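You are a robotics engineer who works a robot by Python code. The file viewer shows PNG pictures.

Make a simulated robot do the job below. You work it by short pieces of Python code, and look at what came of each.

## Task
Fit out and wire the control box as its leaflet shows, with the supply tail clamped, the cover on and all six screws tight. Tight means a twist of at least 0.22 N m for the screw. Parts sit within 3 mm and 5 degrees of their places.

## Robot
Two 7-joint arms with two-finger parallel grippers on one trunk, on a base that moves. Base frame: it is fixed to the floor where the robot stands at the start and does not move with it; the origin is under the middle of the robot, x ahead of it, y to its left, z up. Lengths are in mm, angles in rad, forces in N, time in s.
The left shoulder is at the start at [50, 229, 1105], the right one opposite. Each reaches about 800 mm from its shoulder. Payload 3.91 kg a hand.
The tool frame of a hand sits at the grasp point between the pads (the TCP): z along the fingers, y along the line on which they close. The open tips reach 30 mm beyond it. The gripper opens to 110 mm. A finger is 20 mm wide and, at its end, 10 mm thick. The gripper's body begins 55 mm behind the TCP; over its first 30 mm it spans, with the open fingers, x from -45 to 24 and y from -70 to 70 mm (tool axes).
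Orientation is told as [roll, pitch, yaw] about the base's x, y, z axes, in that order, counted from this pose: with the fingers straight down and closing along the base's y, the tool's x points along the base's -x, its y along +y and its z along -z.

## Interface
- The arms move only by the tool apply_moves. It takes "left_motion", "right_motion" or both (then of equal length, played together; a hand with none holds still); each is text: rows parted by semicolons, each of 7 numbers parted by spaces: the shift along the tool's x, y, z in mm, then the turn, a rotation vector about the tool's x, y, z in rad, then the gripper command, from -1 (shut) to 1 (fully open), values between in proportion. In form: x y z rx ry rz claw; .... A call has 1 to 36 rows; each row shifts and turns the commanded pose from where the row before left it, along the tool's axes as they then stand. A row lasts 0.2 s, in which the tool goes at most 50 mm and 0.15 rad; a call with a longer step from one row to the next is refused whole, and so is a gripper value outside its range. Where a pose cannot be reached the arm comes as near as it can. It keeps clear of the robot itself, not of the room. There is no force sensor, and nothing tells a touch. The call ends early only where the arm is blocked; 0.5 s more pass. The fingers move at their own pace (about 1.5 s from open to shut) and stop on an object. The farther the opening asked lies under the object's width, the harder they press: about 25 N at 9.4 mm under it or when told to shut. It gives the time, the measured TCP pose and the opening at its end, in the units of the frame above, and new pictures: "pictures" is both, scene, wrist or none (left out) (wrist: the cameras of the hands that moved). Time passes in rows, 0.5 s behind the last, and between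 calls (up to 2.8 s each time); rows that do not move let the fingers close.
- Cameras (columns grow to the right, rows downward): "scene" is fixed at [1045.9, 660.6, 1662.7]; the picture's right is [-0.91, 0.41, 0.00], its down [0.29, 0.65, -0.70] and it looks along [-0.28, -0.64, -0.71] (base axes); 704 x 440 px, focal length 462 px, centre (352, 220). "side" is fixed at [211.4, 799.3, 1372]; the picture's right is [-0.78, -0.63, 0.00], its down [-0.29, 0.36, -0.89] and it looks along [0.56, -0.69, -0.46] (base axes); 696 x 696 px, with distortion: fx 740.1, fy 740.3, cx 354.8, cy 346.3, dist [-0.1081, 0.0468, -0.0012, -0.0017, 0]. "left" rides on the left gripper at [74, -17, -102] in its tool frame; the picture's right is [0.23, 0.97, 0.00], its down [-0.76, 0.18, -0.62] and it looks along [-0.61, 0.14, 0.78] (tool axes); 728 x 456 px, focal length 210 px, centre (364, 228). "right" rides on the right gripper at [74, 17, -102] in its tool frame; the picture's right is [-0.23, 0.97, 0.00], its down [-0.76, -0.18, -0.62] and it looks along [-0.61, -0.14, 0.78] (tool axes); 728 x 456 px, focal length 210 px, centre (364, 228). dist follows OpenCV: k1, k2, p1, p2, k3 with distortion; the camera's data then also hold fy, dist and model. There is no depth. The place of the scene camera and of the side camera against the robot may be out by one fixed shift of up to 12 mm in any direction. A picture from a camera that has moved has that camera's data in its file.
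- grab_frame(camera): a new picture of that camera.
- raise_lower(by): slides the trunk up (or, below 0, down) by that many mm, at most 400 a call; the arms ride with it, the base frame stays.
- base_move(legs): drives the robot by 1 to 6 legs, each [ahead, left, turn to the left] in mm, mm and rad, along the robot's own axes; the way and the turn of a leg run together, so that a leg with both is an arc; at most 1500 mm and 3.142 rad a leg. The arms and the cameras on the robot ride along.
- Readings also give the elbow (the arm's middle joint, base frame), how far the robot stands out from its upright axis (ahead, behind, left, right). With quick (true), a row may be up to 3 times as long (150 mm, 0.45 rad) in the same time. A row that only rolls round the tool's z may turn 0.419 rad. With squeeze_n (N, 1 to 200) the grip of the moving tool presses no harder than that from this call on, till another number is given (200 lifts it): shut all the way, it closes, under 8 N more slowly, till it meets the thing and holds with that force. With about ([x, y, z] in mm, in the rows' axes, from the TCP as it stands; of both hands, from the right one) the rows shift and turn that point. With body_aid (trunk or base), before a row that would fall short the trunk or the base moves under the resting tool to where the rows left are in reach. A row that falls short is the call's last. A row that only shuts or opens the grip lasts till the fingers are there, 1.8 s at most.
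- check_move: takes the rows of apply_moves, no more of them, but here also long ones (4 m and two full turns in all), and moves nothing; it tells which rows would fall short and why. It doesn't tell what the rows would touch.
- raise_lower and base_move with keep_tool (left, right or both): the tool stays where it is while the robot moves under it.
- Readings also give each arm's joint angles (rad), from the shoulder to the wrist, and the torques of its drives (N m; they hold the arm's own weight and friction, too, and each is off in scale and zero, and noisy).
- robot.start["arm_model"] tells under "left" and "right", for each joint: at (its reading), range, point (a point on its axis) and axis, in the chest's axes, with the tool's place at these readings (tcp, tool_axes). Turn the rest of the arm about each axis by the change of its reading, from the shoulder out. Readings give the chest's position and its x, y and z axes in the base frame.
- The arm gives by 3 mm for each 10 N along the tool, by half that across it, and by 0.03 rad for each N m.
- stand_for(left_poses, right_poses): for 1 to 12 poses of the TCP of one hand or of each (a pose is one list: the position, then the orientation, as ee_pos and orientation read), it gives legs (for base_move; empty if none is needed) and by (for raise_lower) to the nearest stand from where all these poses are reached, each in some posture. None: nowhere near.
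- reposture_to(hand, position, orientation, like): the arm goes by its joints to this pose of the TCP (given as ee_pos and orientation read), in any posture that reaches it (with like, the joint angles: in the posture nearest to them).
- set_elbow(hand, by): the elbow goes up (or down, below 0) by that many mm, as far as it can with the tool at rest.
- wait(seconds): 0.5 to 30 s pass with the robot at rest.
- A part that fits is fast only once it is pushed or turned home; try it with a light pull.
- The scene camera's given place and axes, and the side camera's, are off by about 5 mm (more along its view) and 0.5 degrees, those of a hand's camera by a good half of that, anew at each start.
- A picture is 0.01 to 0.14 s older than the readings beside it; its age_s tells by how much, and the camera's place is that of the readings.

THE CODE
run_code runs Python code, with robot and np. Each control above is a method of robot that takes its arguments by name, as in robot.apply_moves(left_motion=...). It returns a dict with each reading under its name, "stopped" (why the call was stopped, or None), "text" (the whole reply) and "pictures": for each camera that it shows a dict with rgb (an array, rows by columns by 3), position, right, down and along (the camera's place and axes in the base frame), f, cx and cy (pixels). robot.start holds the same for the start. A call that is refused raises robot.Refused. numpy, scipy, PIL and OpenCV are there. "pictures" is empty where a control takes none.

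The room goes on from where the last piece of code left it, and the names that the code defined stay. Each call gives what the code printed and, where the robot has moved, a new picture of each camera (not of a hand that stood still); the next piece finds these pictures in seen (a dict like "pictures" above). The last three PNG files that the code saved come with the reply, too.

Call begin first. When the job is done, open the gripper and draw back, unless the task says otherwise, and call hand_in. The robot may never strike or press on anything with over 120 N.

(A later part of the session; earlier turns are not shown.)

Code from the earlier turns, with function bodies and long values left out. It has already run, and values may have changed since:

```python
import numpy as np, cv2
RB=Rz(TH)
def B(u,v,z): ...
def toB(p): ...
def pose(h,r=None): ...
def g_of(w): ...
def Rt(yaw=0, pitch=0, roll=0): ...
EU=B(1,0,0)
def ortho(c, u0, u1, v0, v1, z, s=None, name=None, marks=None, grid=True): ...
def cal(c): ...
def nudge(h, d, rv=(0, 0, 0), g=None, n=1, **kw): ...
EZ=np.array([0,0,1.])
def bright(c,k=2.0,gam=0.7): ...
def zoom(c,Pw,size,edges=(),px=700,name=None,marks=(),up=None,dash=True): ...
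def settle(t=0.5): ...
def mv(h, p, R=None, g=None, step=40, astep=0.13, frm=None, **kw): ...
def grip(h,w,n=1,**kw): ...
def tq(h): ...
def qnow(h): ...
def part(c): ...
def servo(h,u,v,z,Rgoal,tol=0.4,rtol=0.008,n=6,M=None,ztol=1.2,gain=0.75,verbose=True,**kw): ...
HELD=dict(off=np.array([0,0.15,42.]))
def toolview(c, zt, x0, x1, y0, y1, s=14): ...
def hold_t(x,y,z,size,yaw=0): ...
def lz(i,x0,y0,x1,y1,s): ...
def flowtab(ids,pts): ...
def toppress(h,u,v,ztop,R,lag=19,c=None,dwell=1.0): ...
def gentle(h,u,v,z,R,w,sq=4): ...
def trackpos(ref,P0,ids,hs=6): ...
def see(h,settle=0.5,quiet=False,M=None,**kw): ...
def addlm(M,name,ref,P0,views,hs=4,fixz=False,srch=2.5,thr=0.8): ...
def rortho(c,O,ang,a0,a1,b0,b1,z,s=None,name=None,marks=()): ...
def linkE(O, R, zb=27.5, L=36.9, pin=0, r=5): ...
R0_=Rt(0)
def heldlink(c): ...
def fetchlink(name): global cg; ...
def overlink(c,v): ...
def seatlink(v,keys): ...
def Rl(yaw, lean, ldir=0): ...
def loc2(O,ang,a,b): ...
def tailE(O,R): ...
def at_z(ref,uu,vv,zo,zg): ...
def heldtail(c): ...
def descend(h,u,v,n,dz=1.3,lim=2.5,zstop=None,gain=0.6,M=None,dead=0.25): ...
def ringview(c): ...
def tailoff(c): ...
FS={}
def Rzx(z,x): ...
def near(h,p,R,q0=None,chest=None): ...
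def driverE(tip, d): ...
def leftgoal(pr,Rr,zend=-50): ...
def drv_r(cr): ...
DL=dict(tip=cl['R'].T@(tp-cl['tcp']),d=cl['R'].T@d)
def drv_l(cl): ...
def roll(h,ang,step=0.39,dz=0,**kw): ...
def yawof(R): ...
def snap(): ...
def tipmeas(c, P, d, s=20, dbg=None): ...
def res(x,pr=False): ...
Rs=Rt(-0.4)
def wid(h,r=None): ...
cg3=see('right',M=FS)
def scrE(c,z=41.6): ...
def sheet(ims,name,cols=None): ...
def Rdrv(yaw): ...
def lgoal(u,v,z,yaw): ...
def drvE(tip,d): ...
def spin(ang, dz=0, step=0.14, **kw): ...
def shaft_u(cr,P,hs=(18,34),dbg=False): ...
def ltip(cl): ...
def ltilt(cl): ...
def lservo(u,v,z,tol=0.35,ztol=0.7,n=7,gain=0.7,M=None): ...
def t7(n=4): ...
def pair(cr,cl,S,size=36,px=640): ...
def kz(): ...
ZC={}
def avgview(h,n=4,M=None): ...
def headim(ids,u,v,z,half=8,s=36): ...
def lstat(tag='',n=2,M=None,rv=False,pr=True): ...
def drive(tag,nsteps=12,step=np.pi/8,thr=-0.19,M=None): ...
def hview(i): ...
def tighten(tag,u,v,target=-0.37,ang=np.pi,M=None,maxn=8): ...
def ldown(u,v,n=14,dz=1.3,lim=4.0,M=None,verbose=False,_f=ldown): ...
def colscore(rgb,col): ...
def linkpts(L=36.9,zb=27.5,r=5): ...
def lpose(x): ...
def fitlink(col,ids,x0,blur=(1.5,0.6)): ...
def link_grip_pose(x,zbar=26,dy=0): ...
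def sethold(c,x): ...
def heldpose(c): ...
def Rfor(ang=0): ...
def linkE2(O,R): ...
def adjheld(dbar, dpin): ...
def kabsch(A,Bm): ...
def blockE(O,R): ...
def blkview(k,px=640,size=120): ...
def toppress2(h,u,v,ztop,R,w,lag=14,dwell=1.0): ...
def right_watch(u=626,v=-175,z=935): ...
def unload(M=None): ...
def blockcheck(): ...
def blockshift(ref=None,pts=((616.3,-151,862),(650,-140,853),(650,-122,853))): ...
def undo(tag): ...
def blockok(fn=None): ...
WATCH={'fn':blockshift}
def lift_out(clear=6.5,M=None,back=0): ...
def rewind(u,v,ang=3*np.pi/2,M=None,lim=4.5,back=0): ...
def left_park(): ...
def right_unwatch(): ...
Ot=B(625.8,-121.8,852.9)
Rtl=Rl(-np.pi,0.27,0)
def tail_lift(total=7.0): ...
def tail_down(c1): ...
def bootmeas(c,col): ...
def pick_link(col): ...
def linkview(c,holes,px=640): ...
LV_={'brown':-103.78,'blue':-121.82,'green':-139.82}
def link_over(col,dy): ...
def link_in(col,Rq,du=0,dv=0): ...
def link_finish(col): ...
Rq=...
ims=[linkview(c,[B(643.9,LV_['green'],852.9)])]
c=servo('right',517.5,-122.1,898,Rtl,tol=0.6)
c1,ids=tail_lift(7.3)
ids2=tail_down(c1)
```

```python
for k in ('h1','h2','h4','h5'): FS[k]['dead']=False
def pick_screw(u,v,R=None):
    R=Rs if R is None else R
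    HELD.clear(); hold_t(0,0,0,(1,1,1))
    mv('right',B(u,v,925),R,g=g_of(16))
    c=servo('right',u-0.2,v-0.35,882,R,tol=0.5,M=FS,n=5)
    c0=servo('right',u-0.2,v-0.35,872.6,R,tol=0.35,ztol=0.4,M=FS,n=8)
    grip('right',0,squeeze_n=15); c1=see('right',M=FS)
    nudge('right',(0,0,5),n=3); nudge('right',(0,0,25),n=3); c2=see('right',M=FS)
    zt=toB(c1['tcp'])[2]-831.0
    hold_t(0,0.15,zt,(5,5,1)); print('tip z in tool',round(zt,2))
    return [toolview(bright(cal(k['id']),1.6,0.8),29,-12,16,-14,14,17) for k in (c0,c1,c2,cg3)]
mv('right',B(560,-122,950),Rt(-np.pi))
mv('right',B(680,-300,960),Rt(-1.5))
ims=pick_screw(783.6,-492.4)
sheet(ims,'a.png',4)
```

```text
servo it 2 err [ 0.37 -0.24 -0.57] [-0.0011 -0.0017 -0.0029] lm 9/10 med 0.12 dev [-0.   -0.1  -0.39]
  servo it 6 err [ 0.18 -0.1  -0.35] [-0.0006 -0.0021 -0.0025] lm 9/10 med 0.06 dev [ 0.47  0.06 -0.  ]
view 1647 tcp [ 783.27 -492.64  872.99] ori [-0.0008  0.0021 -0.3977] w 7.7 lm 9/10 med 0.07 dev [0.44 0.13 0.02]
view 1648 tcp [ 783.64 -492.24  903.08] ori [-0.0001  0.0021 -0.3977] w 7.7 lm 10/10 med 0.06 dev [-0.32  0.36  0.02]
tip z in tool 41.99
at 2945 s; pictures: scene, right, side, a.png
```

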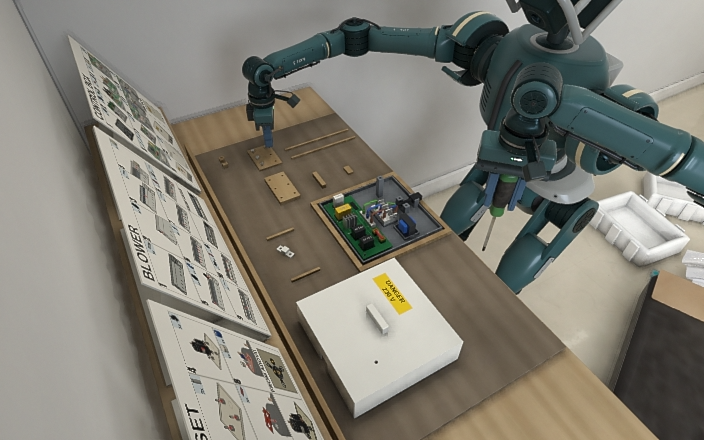

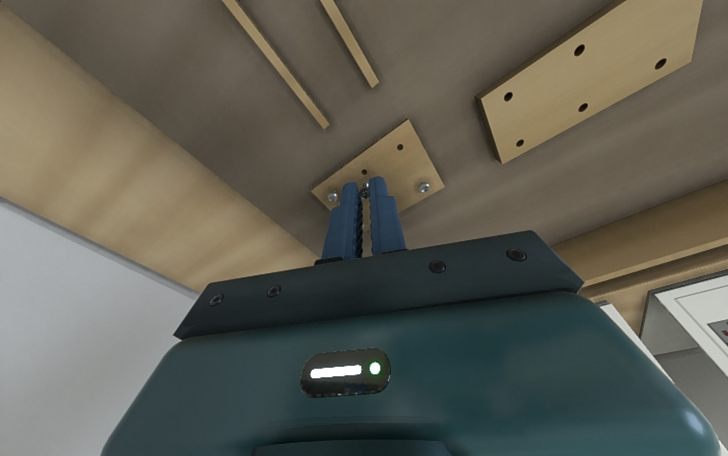

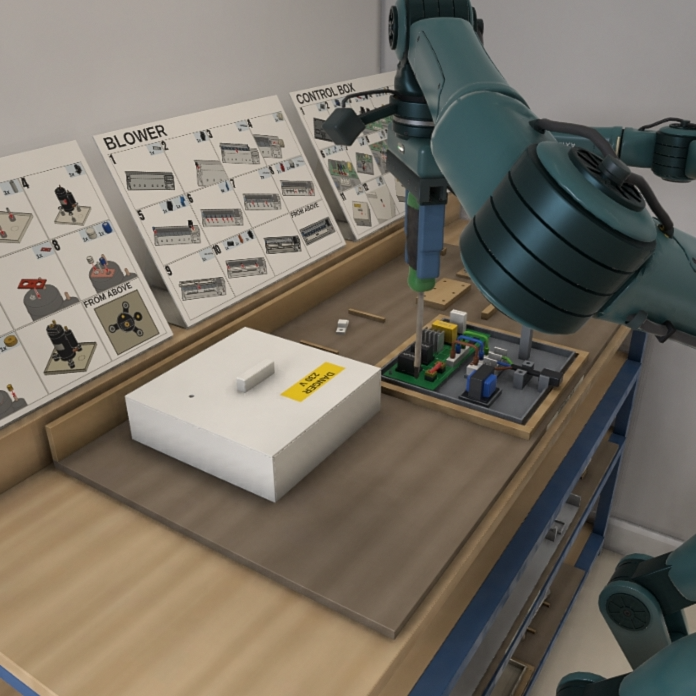

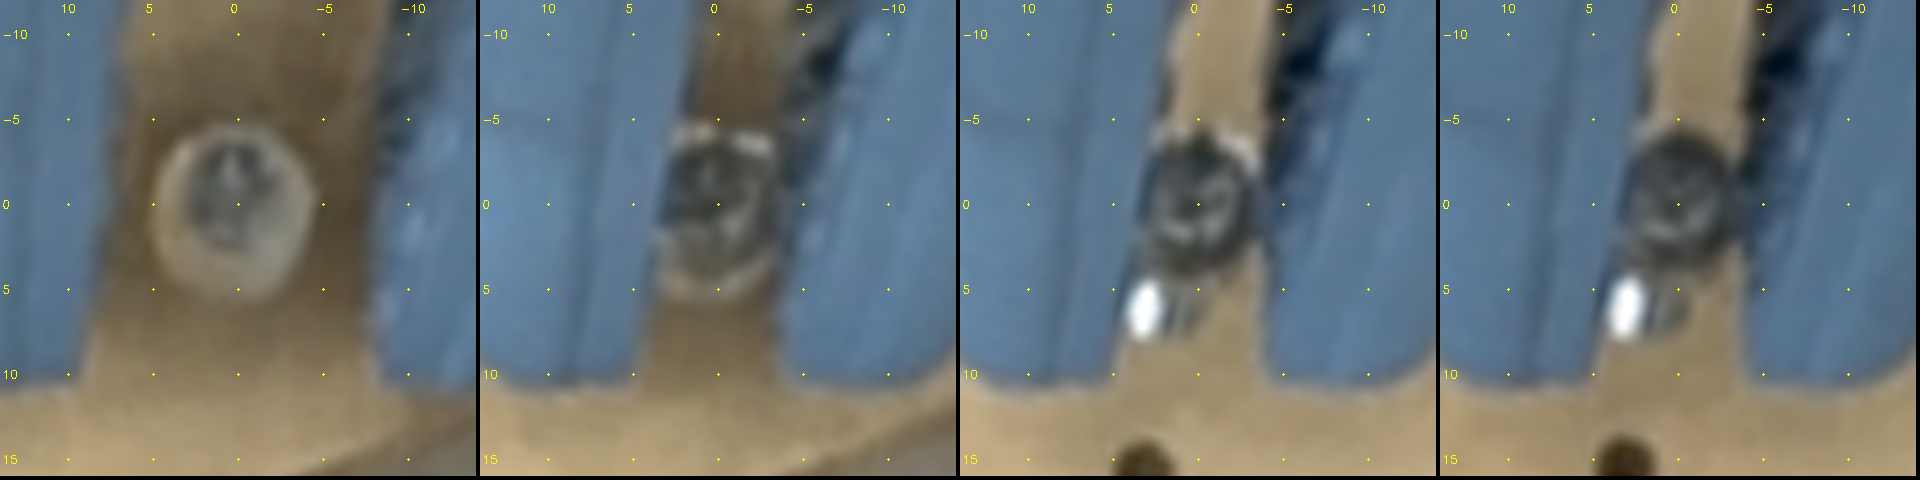

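```python
def screw_over(u,v,ztop):
    p,R=pose('right'); t=toB(p)
    mv('right',B(t[0]-20,t[1]+20,960),R)
    mv('right',B(640,-200,965),Rt(-0.1))
    mv('right',B(u,v,max(935,ztop+70)),R0_)
    c=servo('right',u,v,ztop+16,R0_,tol=0.5)
    c=servo('right',u,v,ztop+3,R0_,tol=0.3,ztol=0.8,n=8)
    return c
def screw_release(u,v,ztop):
    grip('right',12.5); settle(0.5); c3=see('right',quiet=True)
    nudge('right',(0,0,7),n=3); nudge('right',(0,0,15),g=g_of(24),n=3); c5=see('right',quiet=True)
    return [toolview(bright(cal(c3['id']),1.6,0.8),29,-12,20,-14,14,17),ortho(bright(cal(c5['id']),1.4,0.8),u-14,u+18,v-24,v+24,ztop,s=17,marks=[(u,v)])]
def put_terminal_screw(u,v):
    ca=screw_over(u,v,854)
    c=descend('right',u,v,7,dz=1.1,lim=1.3,zstop=850.8)
    ims=[toolview(bright(cal(k['id']),1.6,0.8),29,-12,20,-14,14,17) for k in (ca,c)]
    tz=toB(c['tcp'])[2]; print('tcp z',tz,'part',part(c))
    if tz<894.1:
        nudge('right',(0,0,1.0)); ims+=screw_release(u,v,853.9)
    else: print('NOT RELEASED')
    return ims
sheet(put_terminal_screw(625.9,-121.8),'a.png',2)
```

```text
servo it 3 err [ 0.09  0.14 -0.27] [-0.0021 -0.0016  0.004 ] lm 12/14 med 0.15 dev [-0.32  1.06 -0.18]
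  servo it 1 err [-0.02  0.05 -0.39] [-0.0022 -0.0013  0.0033] lm 10/13 med 0.16 dev [-1.17  0.48  0.23]
cmd -1.1 lag 0.0 part [ 626.02 -121.96  856.27] ori [ 0.001  0.001 -0.005] F [-0.   0.1 -0.3] lm 10/13
cmd -2.2 lag -0.3 part [ 625.72 -122.28  854.83] ori [ 0.001  0.001 -0.004] F [-0.2 -0.7 -0.2] lm 8/13 
cmd -3.3 lag -0.2 part [ 625.71 -122.2   853.82] ori [ 0.002  0.001 -0.004] F [ 0.1  0.3 -0.3] lm 8/12 
cmd -4.4 lag -0.4 part [ 625.48 -120.92  852.54] ori [ 0.     0.001 -0.005] F [ 0.1  0.3 -0.4] lm 8/11 
cmd -5.5 lag -0.0 part [ 626.32 -121.25  851.86] ori [ 0.001  0.001 -0.004] F [ 0.2 -0.5  0.2] lm 9/12 
cmd -6.6 lag 1.1 part [ 626.31 -121.24  851.88] ori [ 0.001  0.001 -0.004] F [ 0.3 -0.2  0.1] lm 9/12 
cmd -7.7 lag 2.2 part [ 625.88 -121.69  851.88] ori [ 0.003 -0.001 -0.003] F [0.5 1.4 3.7] lm 9/11 
tcp z 893.8657323765244 part [ 625.87702063 -121.68746349  851.8779201 ]
at 2968 s; pictures: scene, right, side, a.png
```

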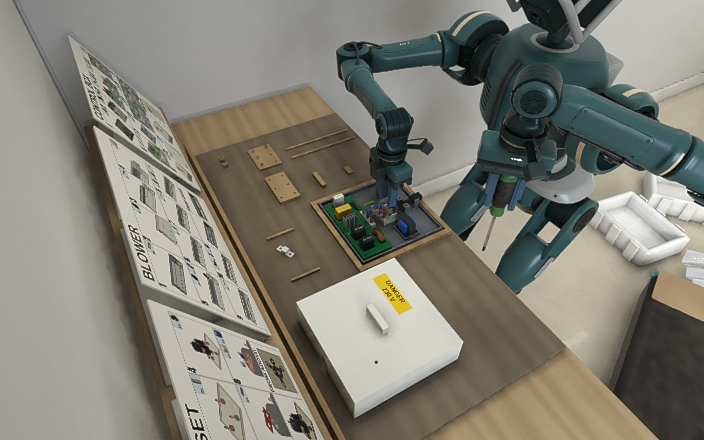

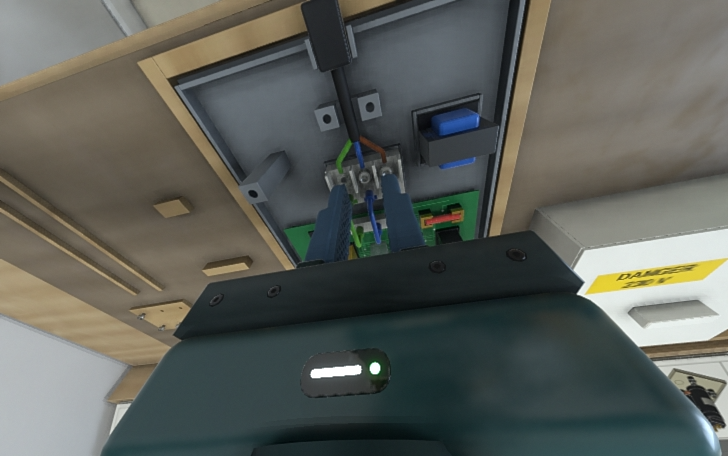

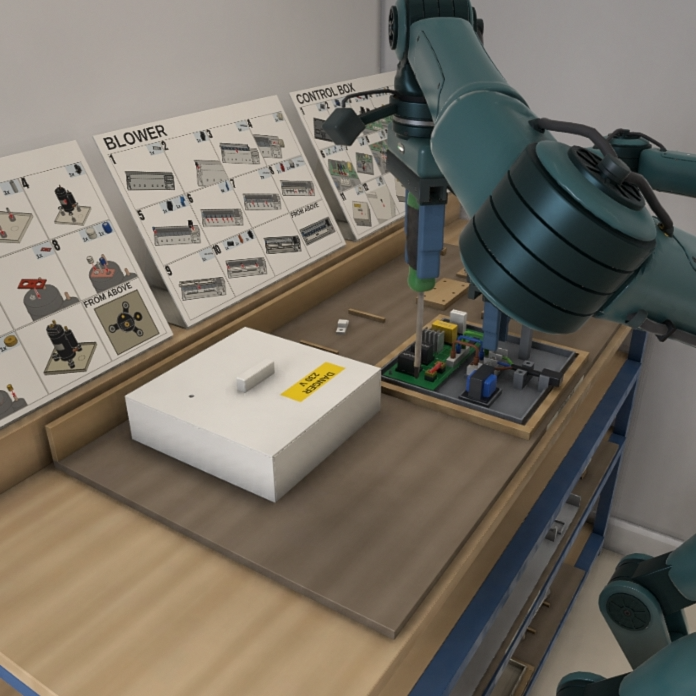

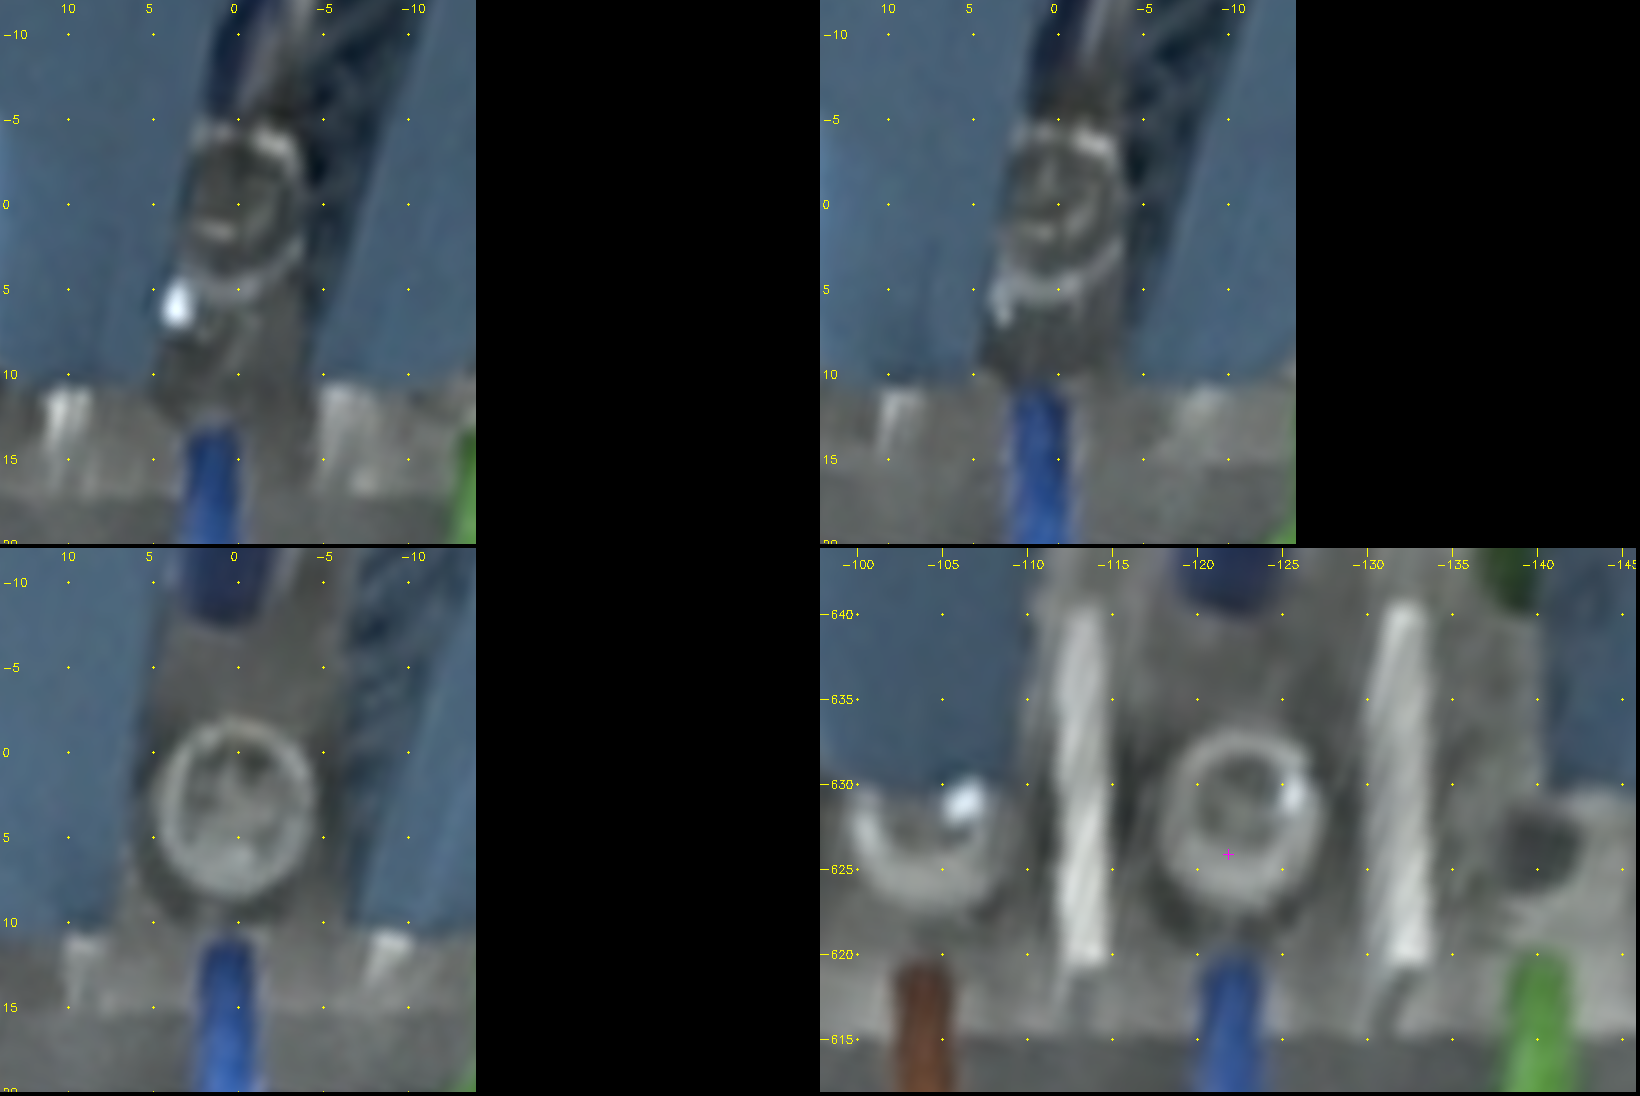

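```python
def to_plate():
    p,R=pose('right'); t=toB(p)
    mv('right',B(t[0],t[1],965),R); mv('right',B(700,-330,965),Rs)
to_plate()
ims=pick_screw(783.6,-527.4)
sheet(ims,'a.png',4)
```

```text
servo it 3 err [0.15 0.24 0.11] [ 0.0024 -0.0027 -0.0011] lm 7/7 med 0.17 dev [-0.19 -0.46  0.19]
  servo it 1 err [0.08 0.21 0.01] [ 0.0024 -0.0026 -0.0009] lm 7/7 med 0.06 dev [ 0.32 -0.25  0.19]
view 1671 tcp [ 783.37 -527.97  872.95] ori [ 0.004   0.0008 -0.3992] w 7.5 lm 7/7 med 0.11 dev [-0.39 -0.24 -0.07]
view 1672 tcp [ 783.71 -527.56  901.56] ori [ 0.0045  0.0005 -0.3994] w 7.5 lm 9/9 med 0.06 dev [-0.61 -0.27  0.08]
tip z in tool 41.95
at 2984 s; pictures: scene, right, side, a.png
```

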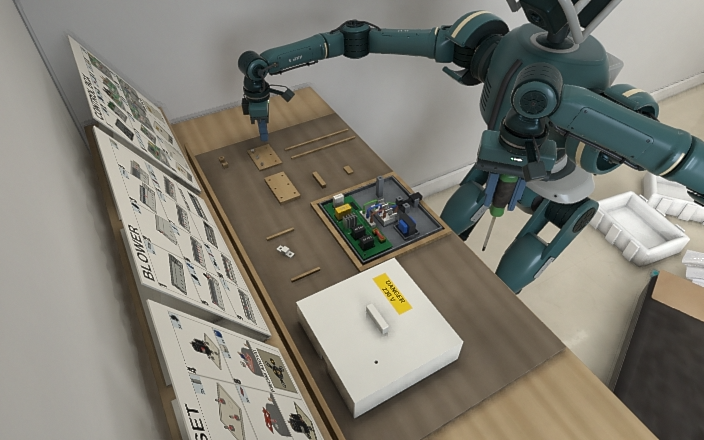

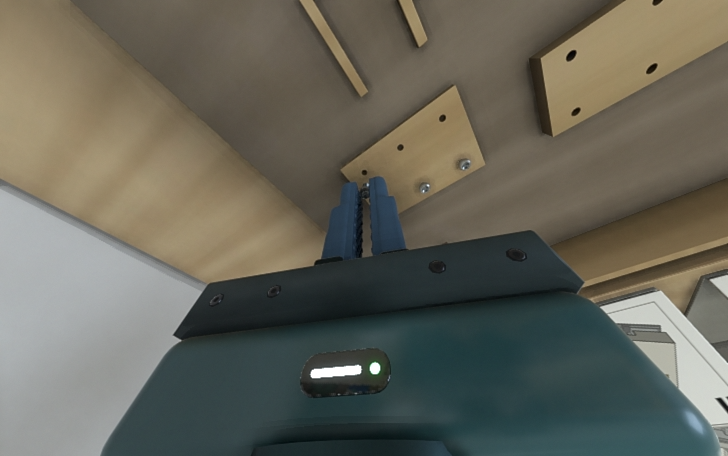

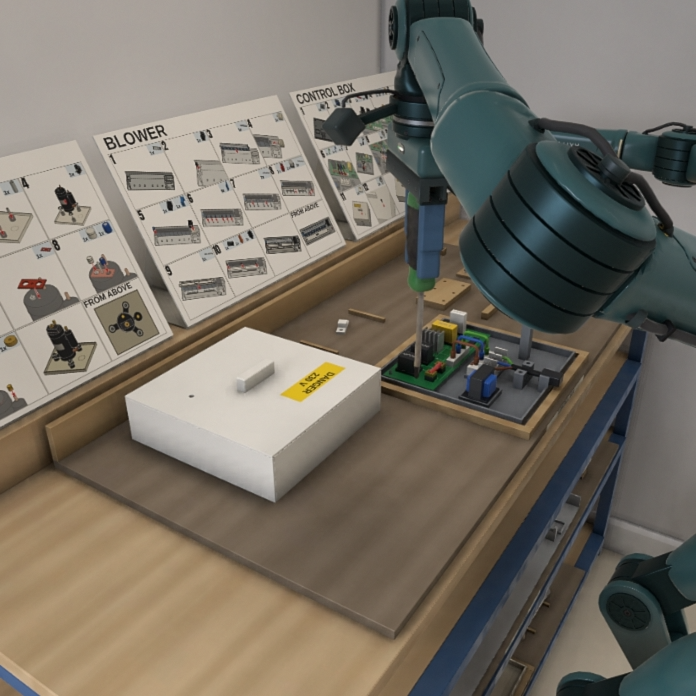

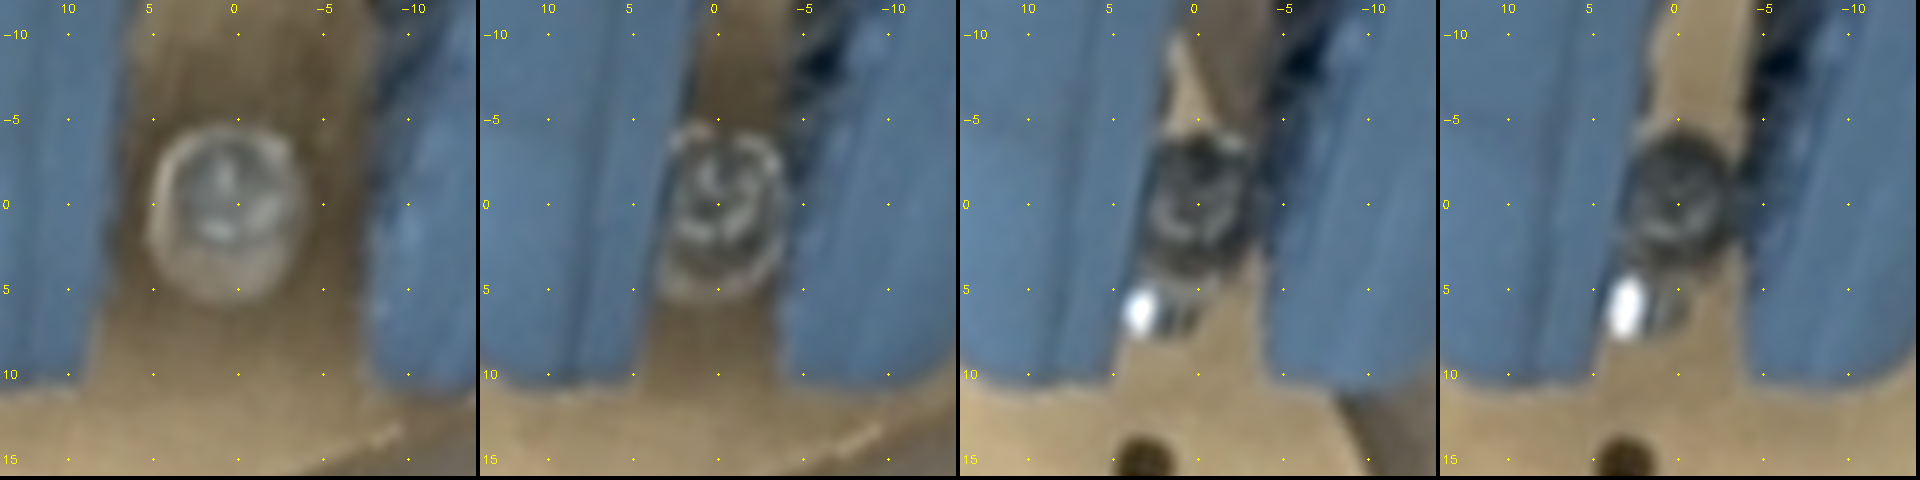

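```python
HELD['off']=HELD['off']+[0,0.15,0]
sheet(put_terminal_screw(625.9,-139.85),'a.png',2)
```

```text
servo it 4 err [ 0.23 -0.18 -0.  ] [0.0034 0.     0.0008] lm 14/14 med 0.21 dev [-1.18  1.39  0.31]
  servo it 7 err [ 0.33 -0.13 -0.13] [0.0031 0.0004 0.0002] lm 12/12 med 0.27 dev [-0.55  0.74  0.08]
cmd -1.1 lag -0.0 part [ 625.67 -139.78  856.01] ori [-0.003 -0.    -0.   ] F [ 0.2  0.1 -0.6] lm 12/12
cmd -2.2 lag 0.1 part [ 625.68 -139.73  854.99] ori [-0.003  0.     0.   ] F [-0.1 -0.2  0.3] lm 12/12
cmd -3.3 lag 0.0 part [ 625.73 -139.78  853.88] ori [-0.004  0.    -0.001] F [ 0.6 -0.1 -0.2] lm 11/11
cmd -4.4 lag 0.1 part [ 625.75 -139.73  852.87] ori [-0.004  0.    -0.001] F [ 0.3  0.1 -0.3] lm 11/11
cmd -5.5 lag 0.4 part [ 626.54 -140.05  851.99] ori [-0.003 -0.    -0.001] F [ 0.5  1.3 -0.3] lm 11/11
cmd -6.6 lag 1.4 part [ 626.54 -140.07  851.89] ori [-0.004 -0.003 -0.002] F [ 1.4 -1.9  2.3] lm 10/11
tcp z 893.8406635489577 part [ 626.54206593 -140.06923486  851.89115599]
at 3014 s; pictures: scene, right, side, a.png
```

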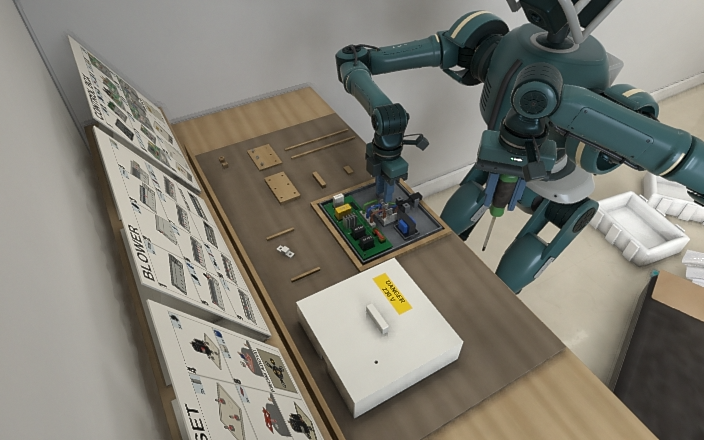

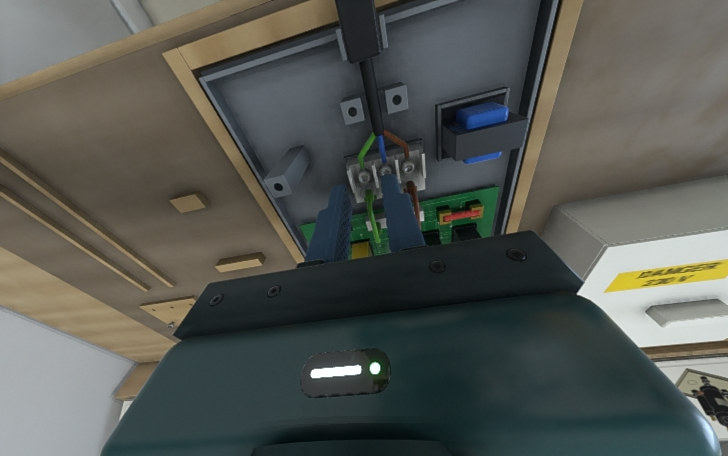

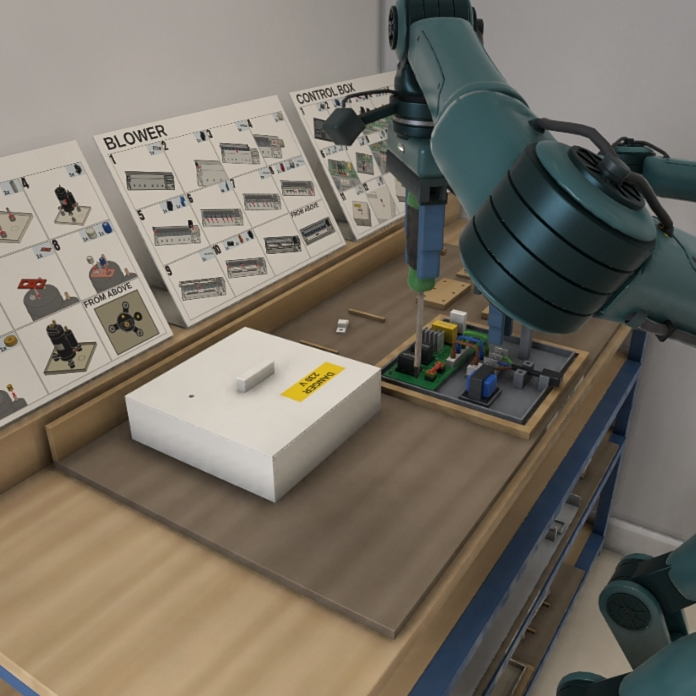

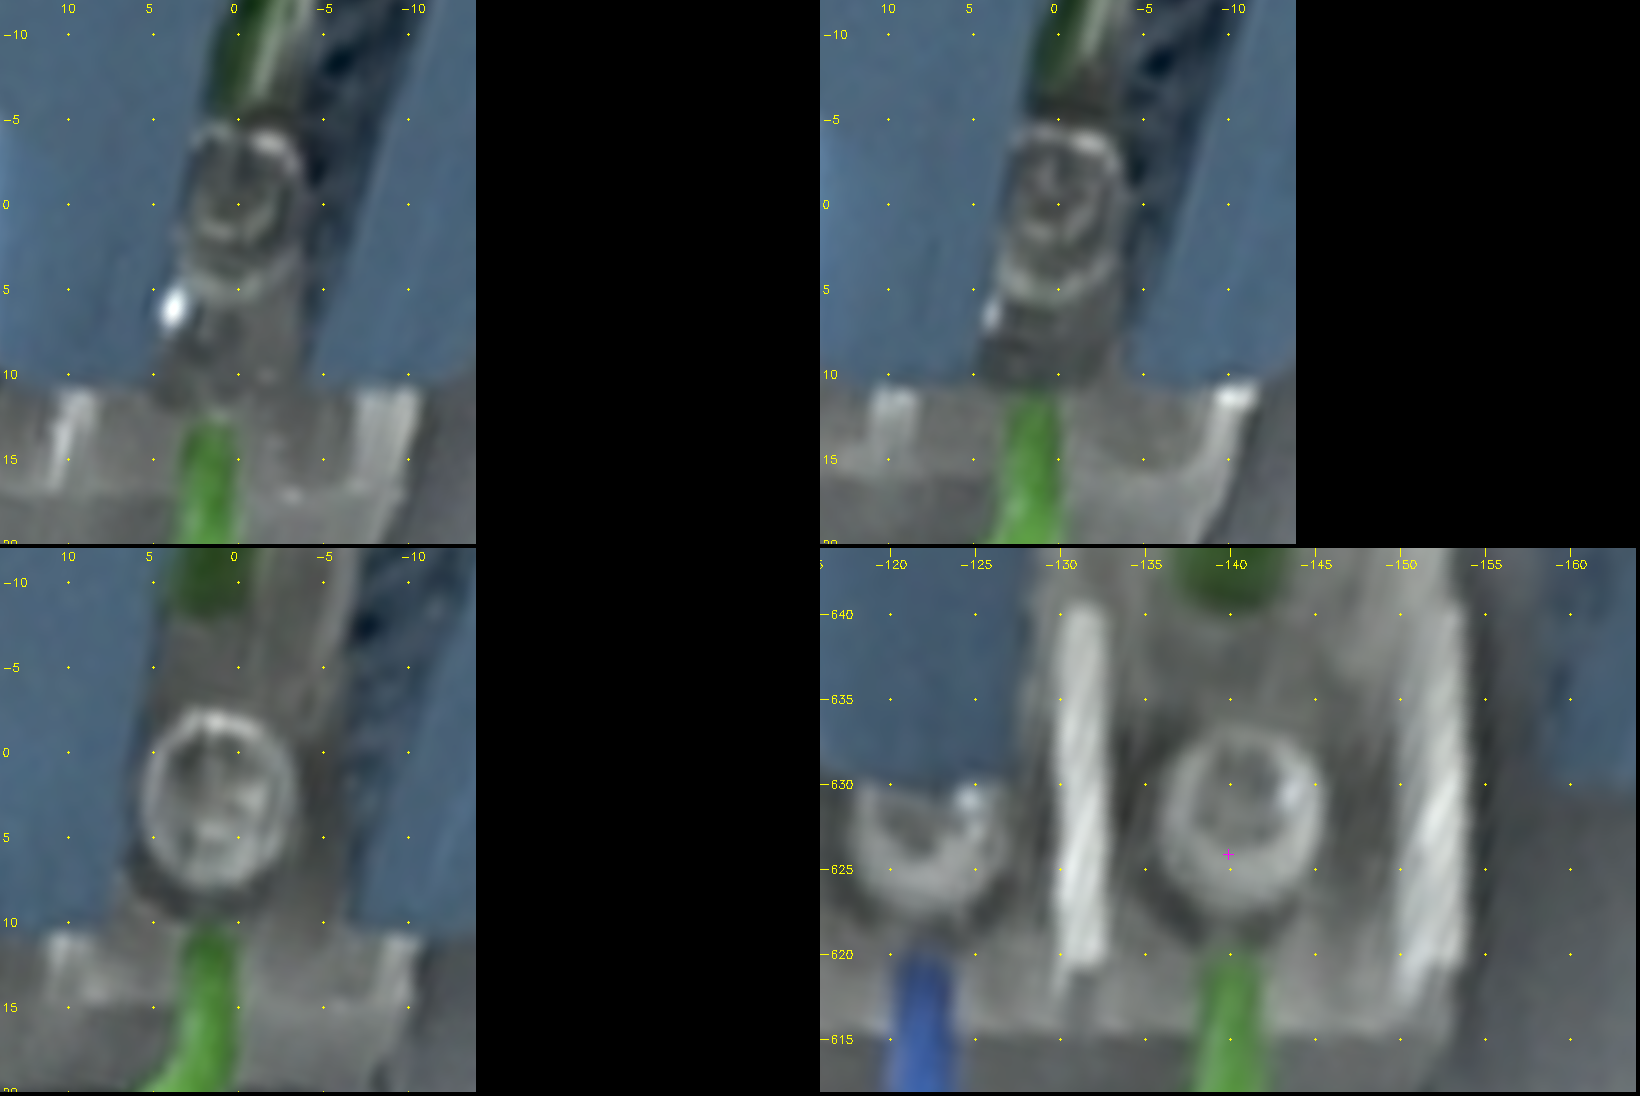

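```python
HELD.clear(); hold_t(0,0,0,(1,1,1))
nudge('right',(0,0,50),n=2)
cr=right_watch(626,-200,937); REFW=cr['id']
WATCH['fn']=lambda: blockshift(REFW,((616.3,-151.8,862),(635.5,-151.8,862),(616.3,-91.8,862)))
print(WATCH['fn']())
def lyaw():
    yw=yawof(pose('left')[1])
    return yw+2*np.pi if (qnow('left')[6]>0 and yw<-1) else yw
YEND=-0.80; YTOP=YEND+3*np.pi/2
def engage(u,v,ztop,M=None,zsafe=None,yaw=None):
    yaw=YTOP+0.39 if yaw is None else yaw
    p,R=pose('left'); t=toB(p+R@DL['tip']); zs=zsafe or ztop+45
    if t[2]<zs: nudge('left',(0,0,zs-t[2]),n=3)
    y0=lyaw()
    if abs(yaw-y0)>0.02: spin(-(yaw-y0))
    p,R=pose('left'); t=toB(p+R@DL['tip'])
    mv('left',*lgoal(u,v,max(zs,min(t[2],zs+25)),yaw),step=30)
    lservo(u,v,ztop+14,tol=0.7,ztol=2,n=4,M=M)
    lservo(u,v,ztop+2.5,tol=0.4,ztol=0.8,M=M)
    return ldown(u,v,lim=4.0,M=M)
def rundown(tag,M=None,zslow=None,thr=-0.165):
    # clockwise until the stroke ends or the torque starts to rise
    out=[]; hit=False
    while lyaw()>YEND+0.05:
        slow=(not out) or zslow is None or out[-1]['t'][2]<zslow
        st=min(np.pi/8 if slow else np.pi/4,lyaw()-YEND)
        spin(st,dz=0.8*st/(2*np.pi)); ZC['cmd']-=0.8*st/(2*np.pi)
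        r=lstat(tag,M=M,pr=False,n=2 if slow else 1); out.append(r)
        if r['t7']<thr:
            r['t7']=(r['t7']+2*t7(4)[0][6])/3
            if r['t7']<thr: hit=True; break
    print(tag,'yaw %.2f'%lyaw(),'z',[round(r['t'][2],1) for r in out],'t7',[round(r['t7'],2) for r in out],'lag %.1f'%out[-1]['lag'],'uv',np.round(np.mean([r['t'] for r in out],0)[:2],2))
    return hit
def run_to_seat(tag,u,v,zslow,M=None,maxs=7,first=True):
    for s in range(maxs):
        if s or not first: rewind(u,v,M=M,back=-0.04)
        if rundown(tag,M,zslow): return True
    return False
engage(625.85,-103.95,861)
print(run_to_seat('s1',625.85,-103.95,855.2,maxs=3))
```

```text
view 1696 tcp [ 624.54 -200.37  935.69] ori [ 0.0028  1.0719 -1.5637] w 70.4 lm 14/14 med 0.10 dev [-0.56  1.27 -0.08]
[[0.0, -0.0], [0.0, 0.0], [0.0, 0.1]]
lservo it 1 err [ 0.16  0.68 -1.3 ] tilt [0.0008 0.001 ] lm 16/18 med 0.15 dev [-0.47  0.7  -0.36]
lservo it 2 err [-0.17 -0.3  -0.  ] tilt [ 0.0007 -0.0001] lm 16/17 med 0.15 dev [-0.51  0.45  0.29]
down [862.1, 861.8, 860.5, 859.0, 858.3, 858.3, 858.2, 858.1] at [ 625.57 -104.37  858.11] lag 5.1 F [-0.3 -0.8  8.3]
s1 yaw -0.80 z [857.2, 857.1, 857.1, 856.9, 856.9, 856.8, 856.7] t7 [-0.08, -0.09, -0.1, -0.09, -0.1, -0.09, -0.05] lag 4.3 uv [ 625.73 -104.01]
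lservo it 0 err [ 0.45 -0.07 -0.07] tilt [-0.0004 -0.0006] lm 17/19 med 0.14 dev [-0.11  0.5   0.34]
down [860.5, 859.1, 858.3, 856.8, 856.4, 856.4, 856.5, 856.4] at [ 625.83 -104.09  856.41] lag 5.1 F [-0.3  1.1  8.5]
s1 yaw -0.80 z [856.5, 856.4, 856.4, 856.3, 856.3, 856.3, 856.1] t7 [-0.06, -0.12, -0.08, -0.04, -0.07, -0.12, -0.06] lag 5.4 uv [ 625.73 -104.04]
lservo it 0 err [-0.48 -0.06 -0.25] tilt [ 0.001  -0.0004] lm 17/18 med 0.14 dev [ 0.33  0.87 -0.04]
down [859.5, 858.7, 857.2, 855.8, 855.8, 855.7, 855.8, 855.8] at [ 625.78 -103.98  855.78] lag 4.8 F [-1.1  1.7 12.1]
s1 yaw -0.80 z [855.7, 855.9, 855.7, 855.7, 855.6, 855.6, 855.5] t7 [-0.08, -0.11, -0.07, -0.1, -0.06, -0.1, -0.04] lag 5.1 uv [ 625.74 -104.03]
False
at 3131 s; pictures: scene, right, left, side
```

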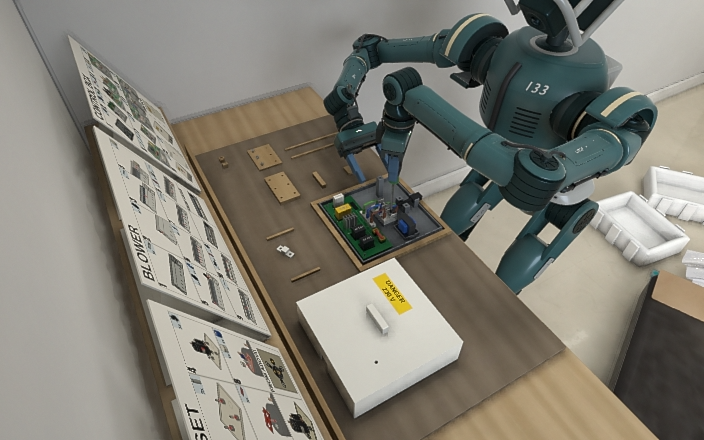

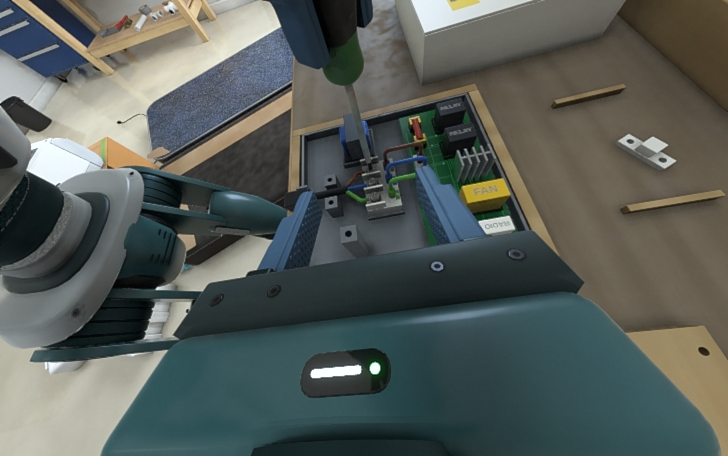

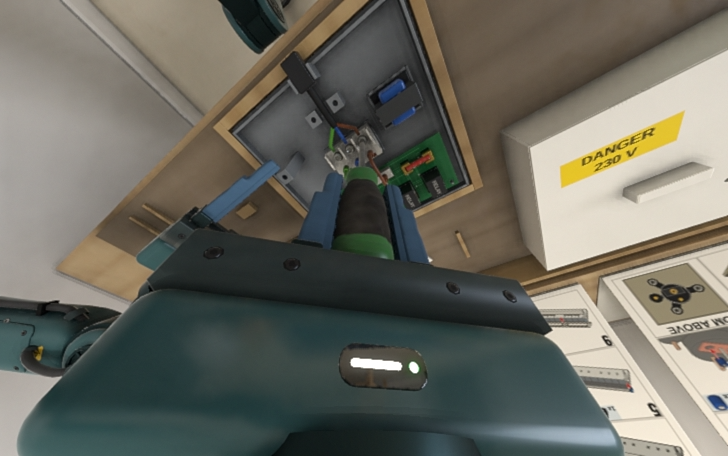

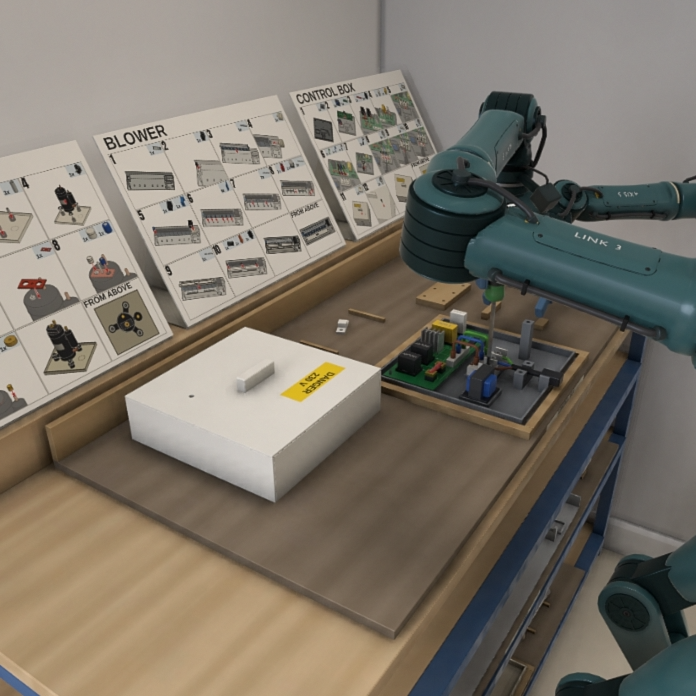

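```python
def preload(lag,M=None):
    r=lstat('p',n=1,M=M,pr=False); d=lag-r['lag']
    if d>0.3: nudge('left',(0,0,-d),n=3); ZC['cmd']-=d
    return r
def finish(tag,u,v,M=None,stop=-0.37,lag=7.5):
    r0=preload(lag,M); level=t7(5)[0][6]; hist=[]; turned=0; coarse=[round(level,2)]
    for it in range(200):
        if lyaw()<YEND+0.02:
            print('  rewind at level %.2f'%level); rewind(u,v,ang=np.pi,M=M,lim=lag-0.7,back=-0.05); hist.append('|')
        if level>-0.225:
            st=0.2; spin(st); x=t7(5)[0][6]; level=min(level,x); coarse.append(round(x,2))
        else:
            st=0.03; spin(st); x=tq('left')[6]; hist.append(round(x,2))
        turned+=st
        if x<stop:
            y=t7(6)[0][6]; hist.append(('avg',round(y,3)))
            if y<stop+0.02: break
        if it%10==9:
            r=lstat(tag,n=1,M=M,pr=False)
            if r['t'][2]>r0['t'][2]+0.7: print('!! tip rose: cam-out?',r['t']); break
        if turned>5.5: print('!! no stop found'); break
    r=lstat(tag,n=6,M=M); print('  coarse',coarse,'fine',hist,'turned %.2f'%turned)
    return r
hit=run_to_seat('s1',625.85,-103.95,855.2,maxs=4,first=False); print(hit)
if hit: r=finish('s1',625.85,-103.95)
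```

```text
lservo it 1 err [ 0.43 -0.34 -0.9 ] tilt [ 0.0005 -0.0006] lm 17/18 med 0.14 dev [-0.6   0.99  0.06]
down [860.0, 858.7, 857.2, 855.6, 855.2, 855.2, 855.2, 855.2, 855.3] at [ 625.91 -103.97  855.28] lag 5.6 F [ 2.8 -2.4 10.1]
s1 yaw -0.76 z [855.3, 855.2, 855.2, 855.2, 855.1, 855.0, 855.0, 854.9, 855.1, 855.0] t7 [-0.06, -0.11, -0.1, -0.09, -0.04, -0.08, -0.1, -0.16, -0.07, -0.12] lag 5.9 uv [ 625.65 -104.08]
lservo it 1 err [ 0.39 -0.37 -0.33] tilt [ 0. -0.] lm 17/18 med 0.14 dev [-1.45  0.58 -0.14]
down [858.5, 857.0, 856.1, 855.3, 854.6, 854.6, 854.5, 854.5] at [ 625.99 -103.96  854.53] lag 4.8 F [-1.8  2.2 10.8]
s1 yaw -0.80 z [854.6, 854.7, 854.6, 854.6, 854.3, 854.3, 854.2, 854.4, 854.2, 854.2, 854.3, 854.2, 854.3] t7 [-0.06, -0.11, -0.02, -0.02, -0.06, -0.04, -0.05, -0.08, -0.08, -0.1, -0.08, -0.08, -0.06] lag 5.2 uv [ 625.67 -104.06]
!! moved [[0.1, -0.2], [0.1, -0.1], [-0.7, -0.2]]
Traceback (most recent call last):
  File "code267", line 36, in run_to_seat
    if s or not first: rewind(u,v,M=M,back=-0.04)
                       ~~~~~~^^^^^^^^^^^^^^^^^^^^
  File "code251", line 21, in rewind
    r=lift_out(6.0,M,back); blockok(WATCH['fn'])
  File "code251", line 13, in lift_out
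    nudge('left',(0,0,2.2),n=2); r1=lstat('up',n=1,M=M,pr=False); blockok(WATCH['fn'])
                                                                  ~~~~~~~^^^^^^^^^^^^^
  File "code251", line 4, in blockok
    if all(x is None for x in o) or any(x is not None and max(map(abs,x))>0.6 for x in o): print('!! moved',o); raise RuntimeError('block')
                                                                                                                ^^^^^^^^^^^^^^^^^^^^^^^^^^^
RuntimeError: block
at 3236 s; pictures: scene, side
```

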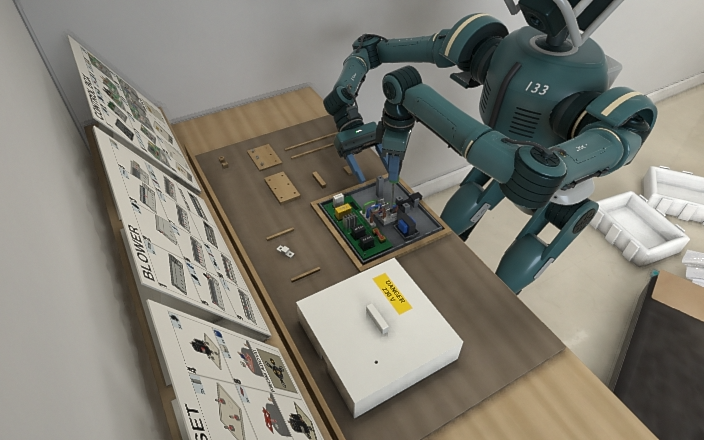

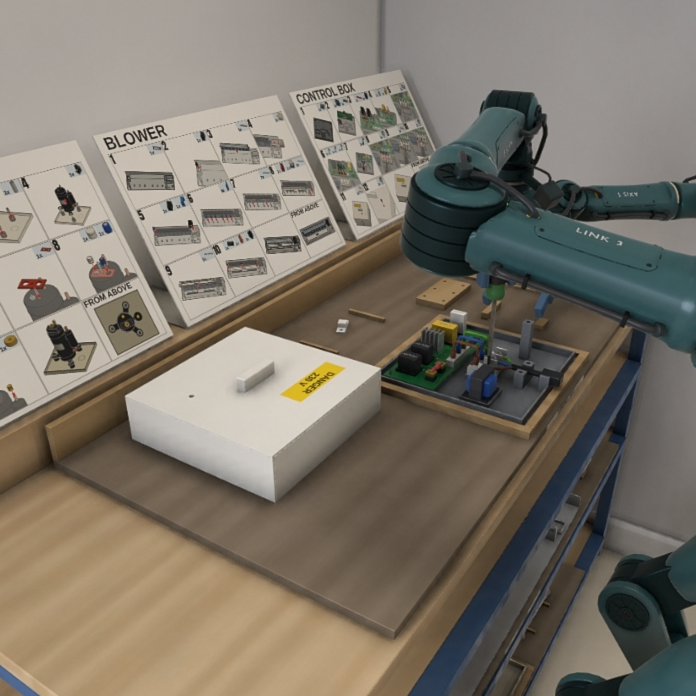

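```python
WATCH['fn']=lambda: blockshift(REFW,((616.3,-151.8,862),(635.5,-151.8,862),(651,-152,853)))
print(WATCH['fn']())
cr=see('right')
ims=[zoom(bright(cal(i),1.3,0.85),B(635,-121.8,858),80,[],600,up=EZ) for i in (REFW,cr['id'])]
blockok(WATCH['fn'])
r=lstat('x',n=1)
nudge('left',(0,0,2.2),n=2); blockok(WATCH['fn']); nudge('left',(0,0,3),n=2); blockok(WATCH['fn'])
spin(-3*np.pi/2); lservo(625.85,-103.95,859.3,tol=0.55,ztol=1.0,n=5,gain=0.6); ldown(625.85,-103.95,lim=4.5)
hit=run_to_seat('s1',625.85,-103.95,855.2,maxs=2); print(hit)
if hit: r=finish('s1',625.85,-103.95)
sheet(ims,'a.png',2)
```

```text
[[0.1, -0.2], [0.1, -0.1], [0.1, -0.1]]
view 1821 tcp [ 624.85 -200.26  936.08] ori [ 0.0007  1.0705 -1.5647] w 70.4 lm 12/12 med 0.11 dev [-0.89  1.7  -0.44]
x yaw -0.76 q7 -2.48 vis [ 624.92 -103.64  857.26] lag 3.3 t7 -0.040 w 29.1
lservo it 1 err [-0.08 -0.29 -0.78] tilt [-0.0081  0.0009] lm 18/19 med 0.10 dev [-1.04  1.07 -0.33]
down [859.2, 857.2, 855.9, 855.5, 854.1, 853.9, 853.9, 854.0, 853.9] at [ 625.95 -103.97  853.86] lag 5.4 F [-2.2  2.2 12.2]
s1 yaw 0.81 z [854.1, 854.2, 854.2, 854.2, 854.0, 853.9, 854.2, 854.0] t7 [-0.1, -0.12, -0.12, -0.12, -0.13, -0.16, -0.16, -0.21] lag 6.0 uv [ 625.78 -104.19]
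True
  rewind at level -0.27
lservo it 2 err [-0.24  0.22  0.58] tilt [-0.001  -0.0018] lm 23/24 med 0.16 dev [-0.74  1.28  0.51]
down [858.1, 856.2, 854.9, 854.5, 854.0, 854.0, 854.0, 854.0, 854.0] at [ 625.88 -104.15  854.04] lag 7.4 F [-0.7  0.1 13.2]
s1 yaw 1.91 q7 0.14 vis [ 626.17 -104.6   853.74] lag 7.1 t7 -0.335 w 29.1
  coarse [-0.19, -0.2, -0.22, -0.27] fine [-0.29, -0.28, -0.28, -0.26, -0.3, -0.31, -0.26, -0.2, -0.3, -0.32, -0.23, -0.32, -0.33, -0.33, -0.35, -0.21, -0.33, -0.35, -0.34, -0.33, -0.28, -0.35, -0.32, -0.3, -0.26, -0.31, -0.3, -0.27, -0.33, -0.3, -0.33, -0.33, -0.34, -0.32, '|', -0.24, -0.35, -0.38, ('avg', -0.32), -0.4, ('avg', -0.293), -0.34, -0.34, -0.27, -0.3, -0.42, ('avg', -0.295), -0.24, -0.36, -0.47, ('avg', -0.32), -0.33, -0.34, -0.38, ('avg', -0.332), -0.4, ('avg', -0.37)] turned 2.10
at 3367 s; pictures: scene, left, side, a.png
```

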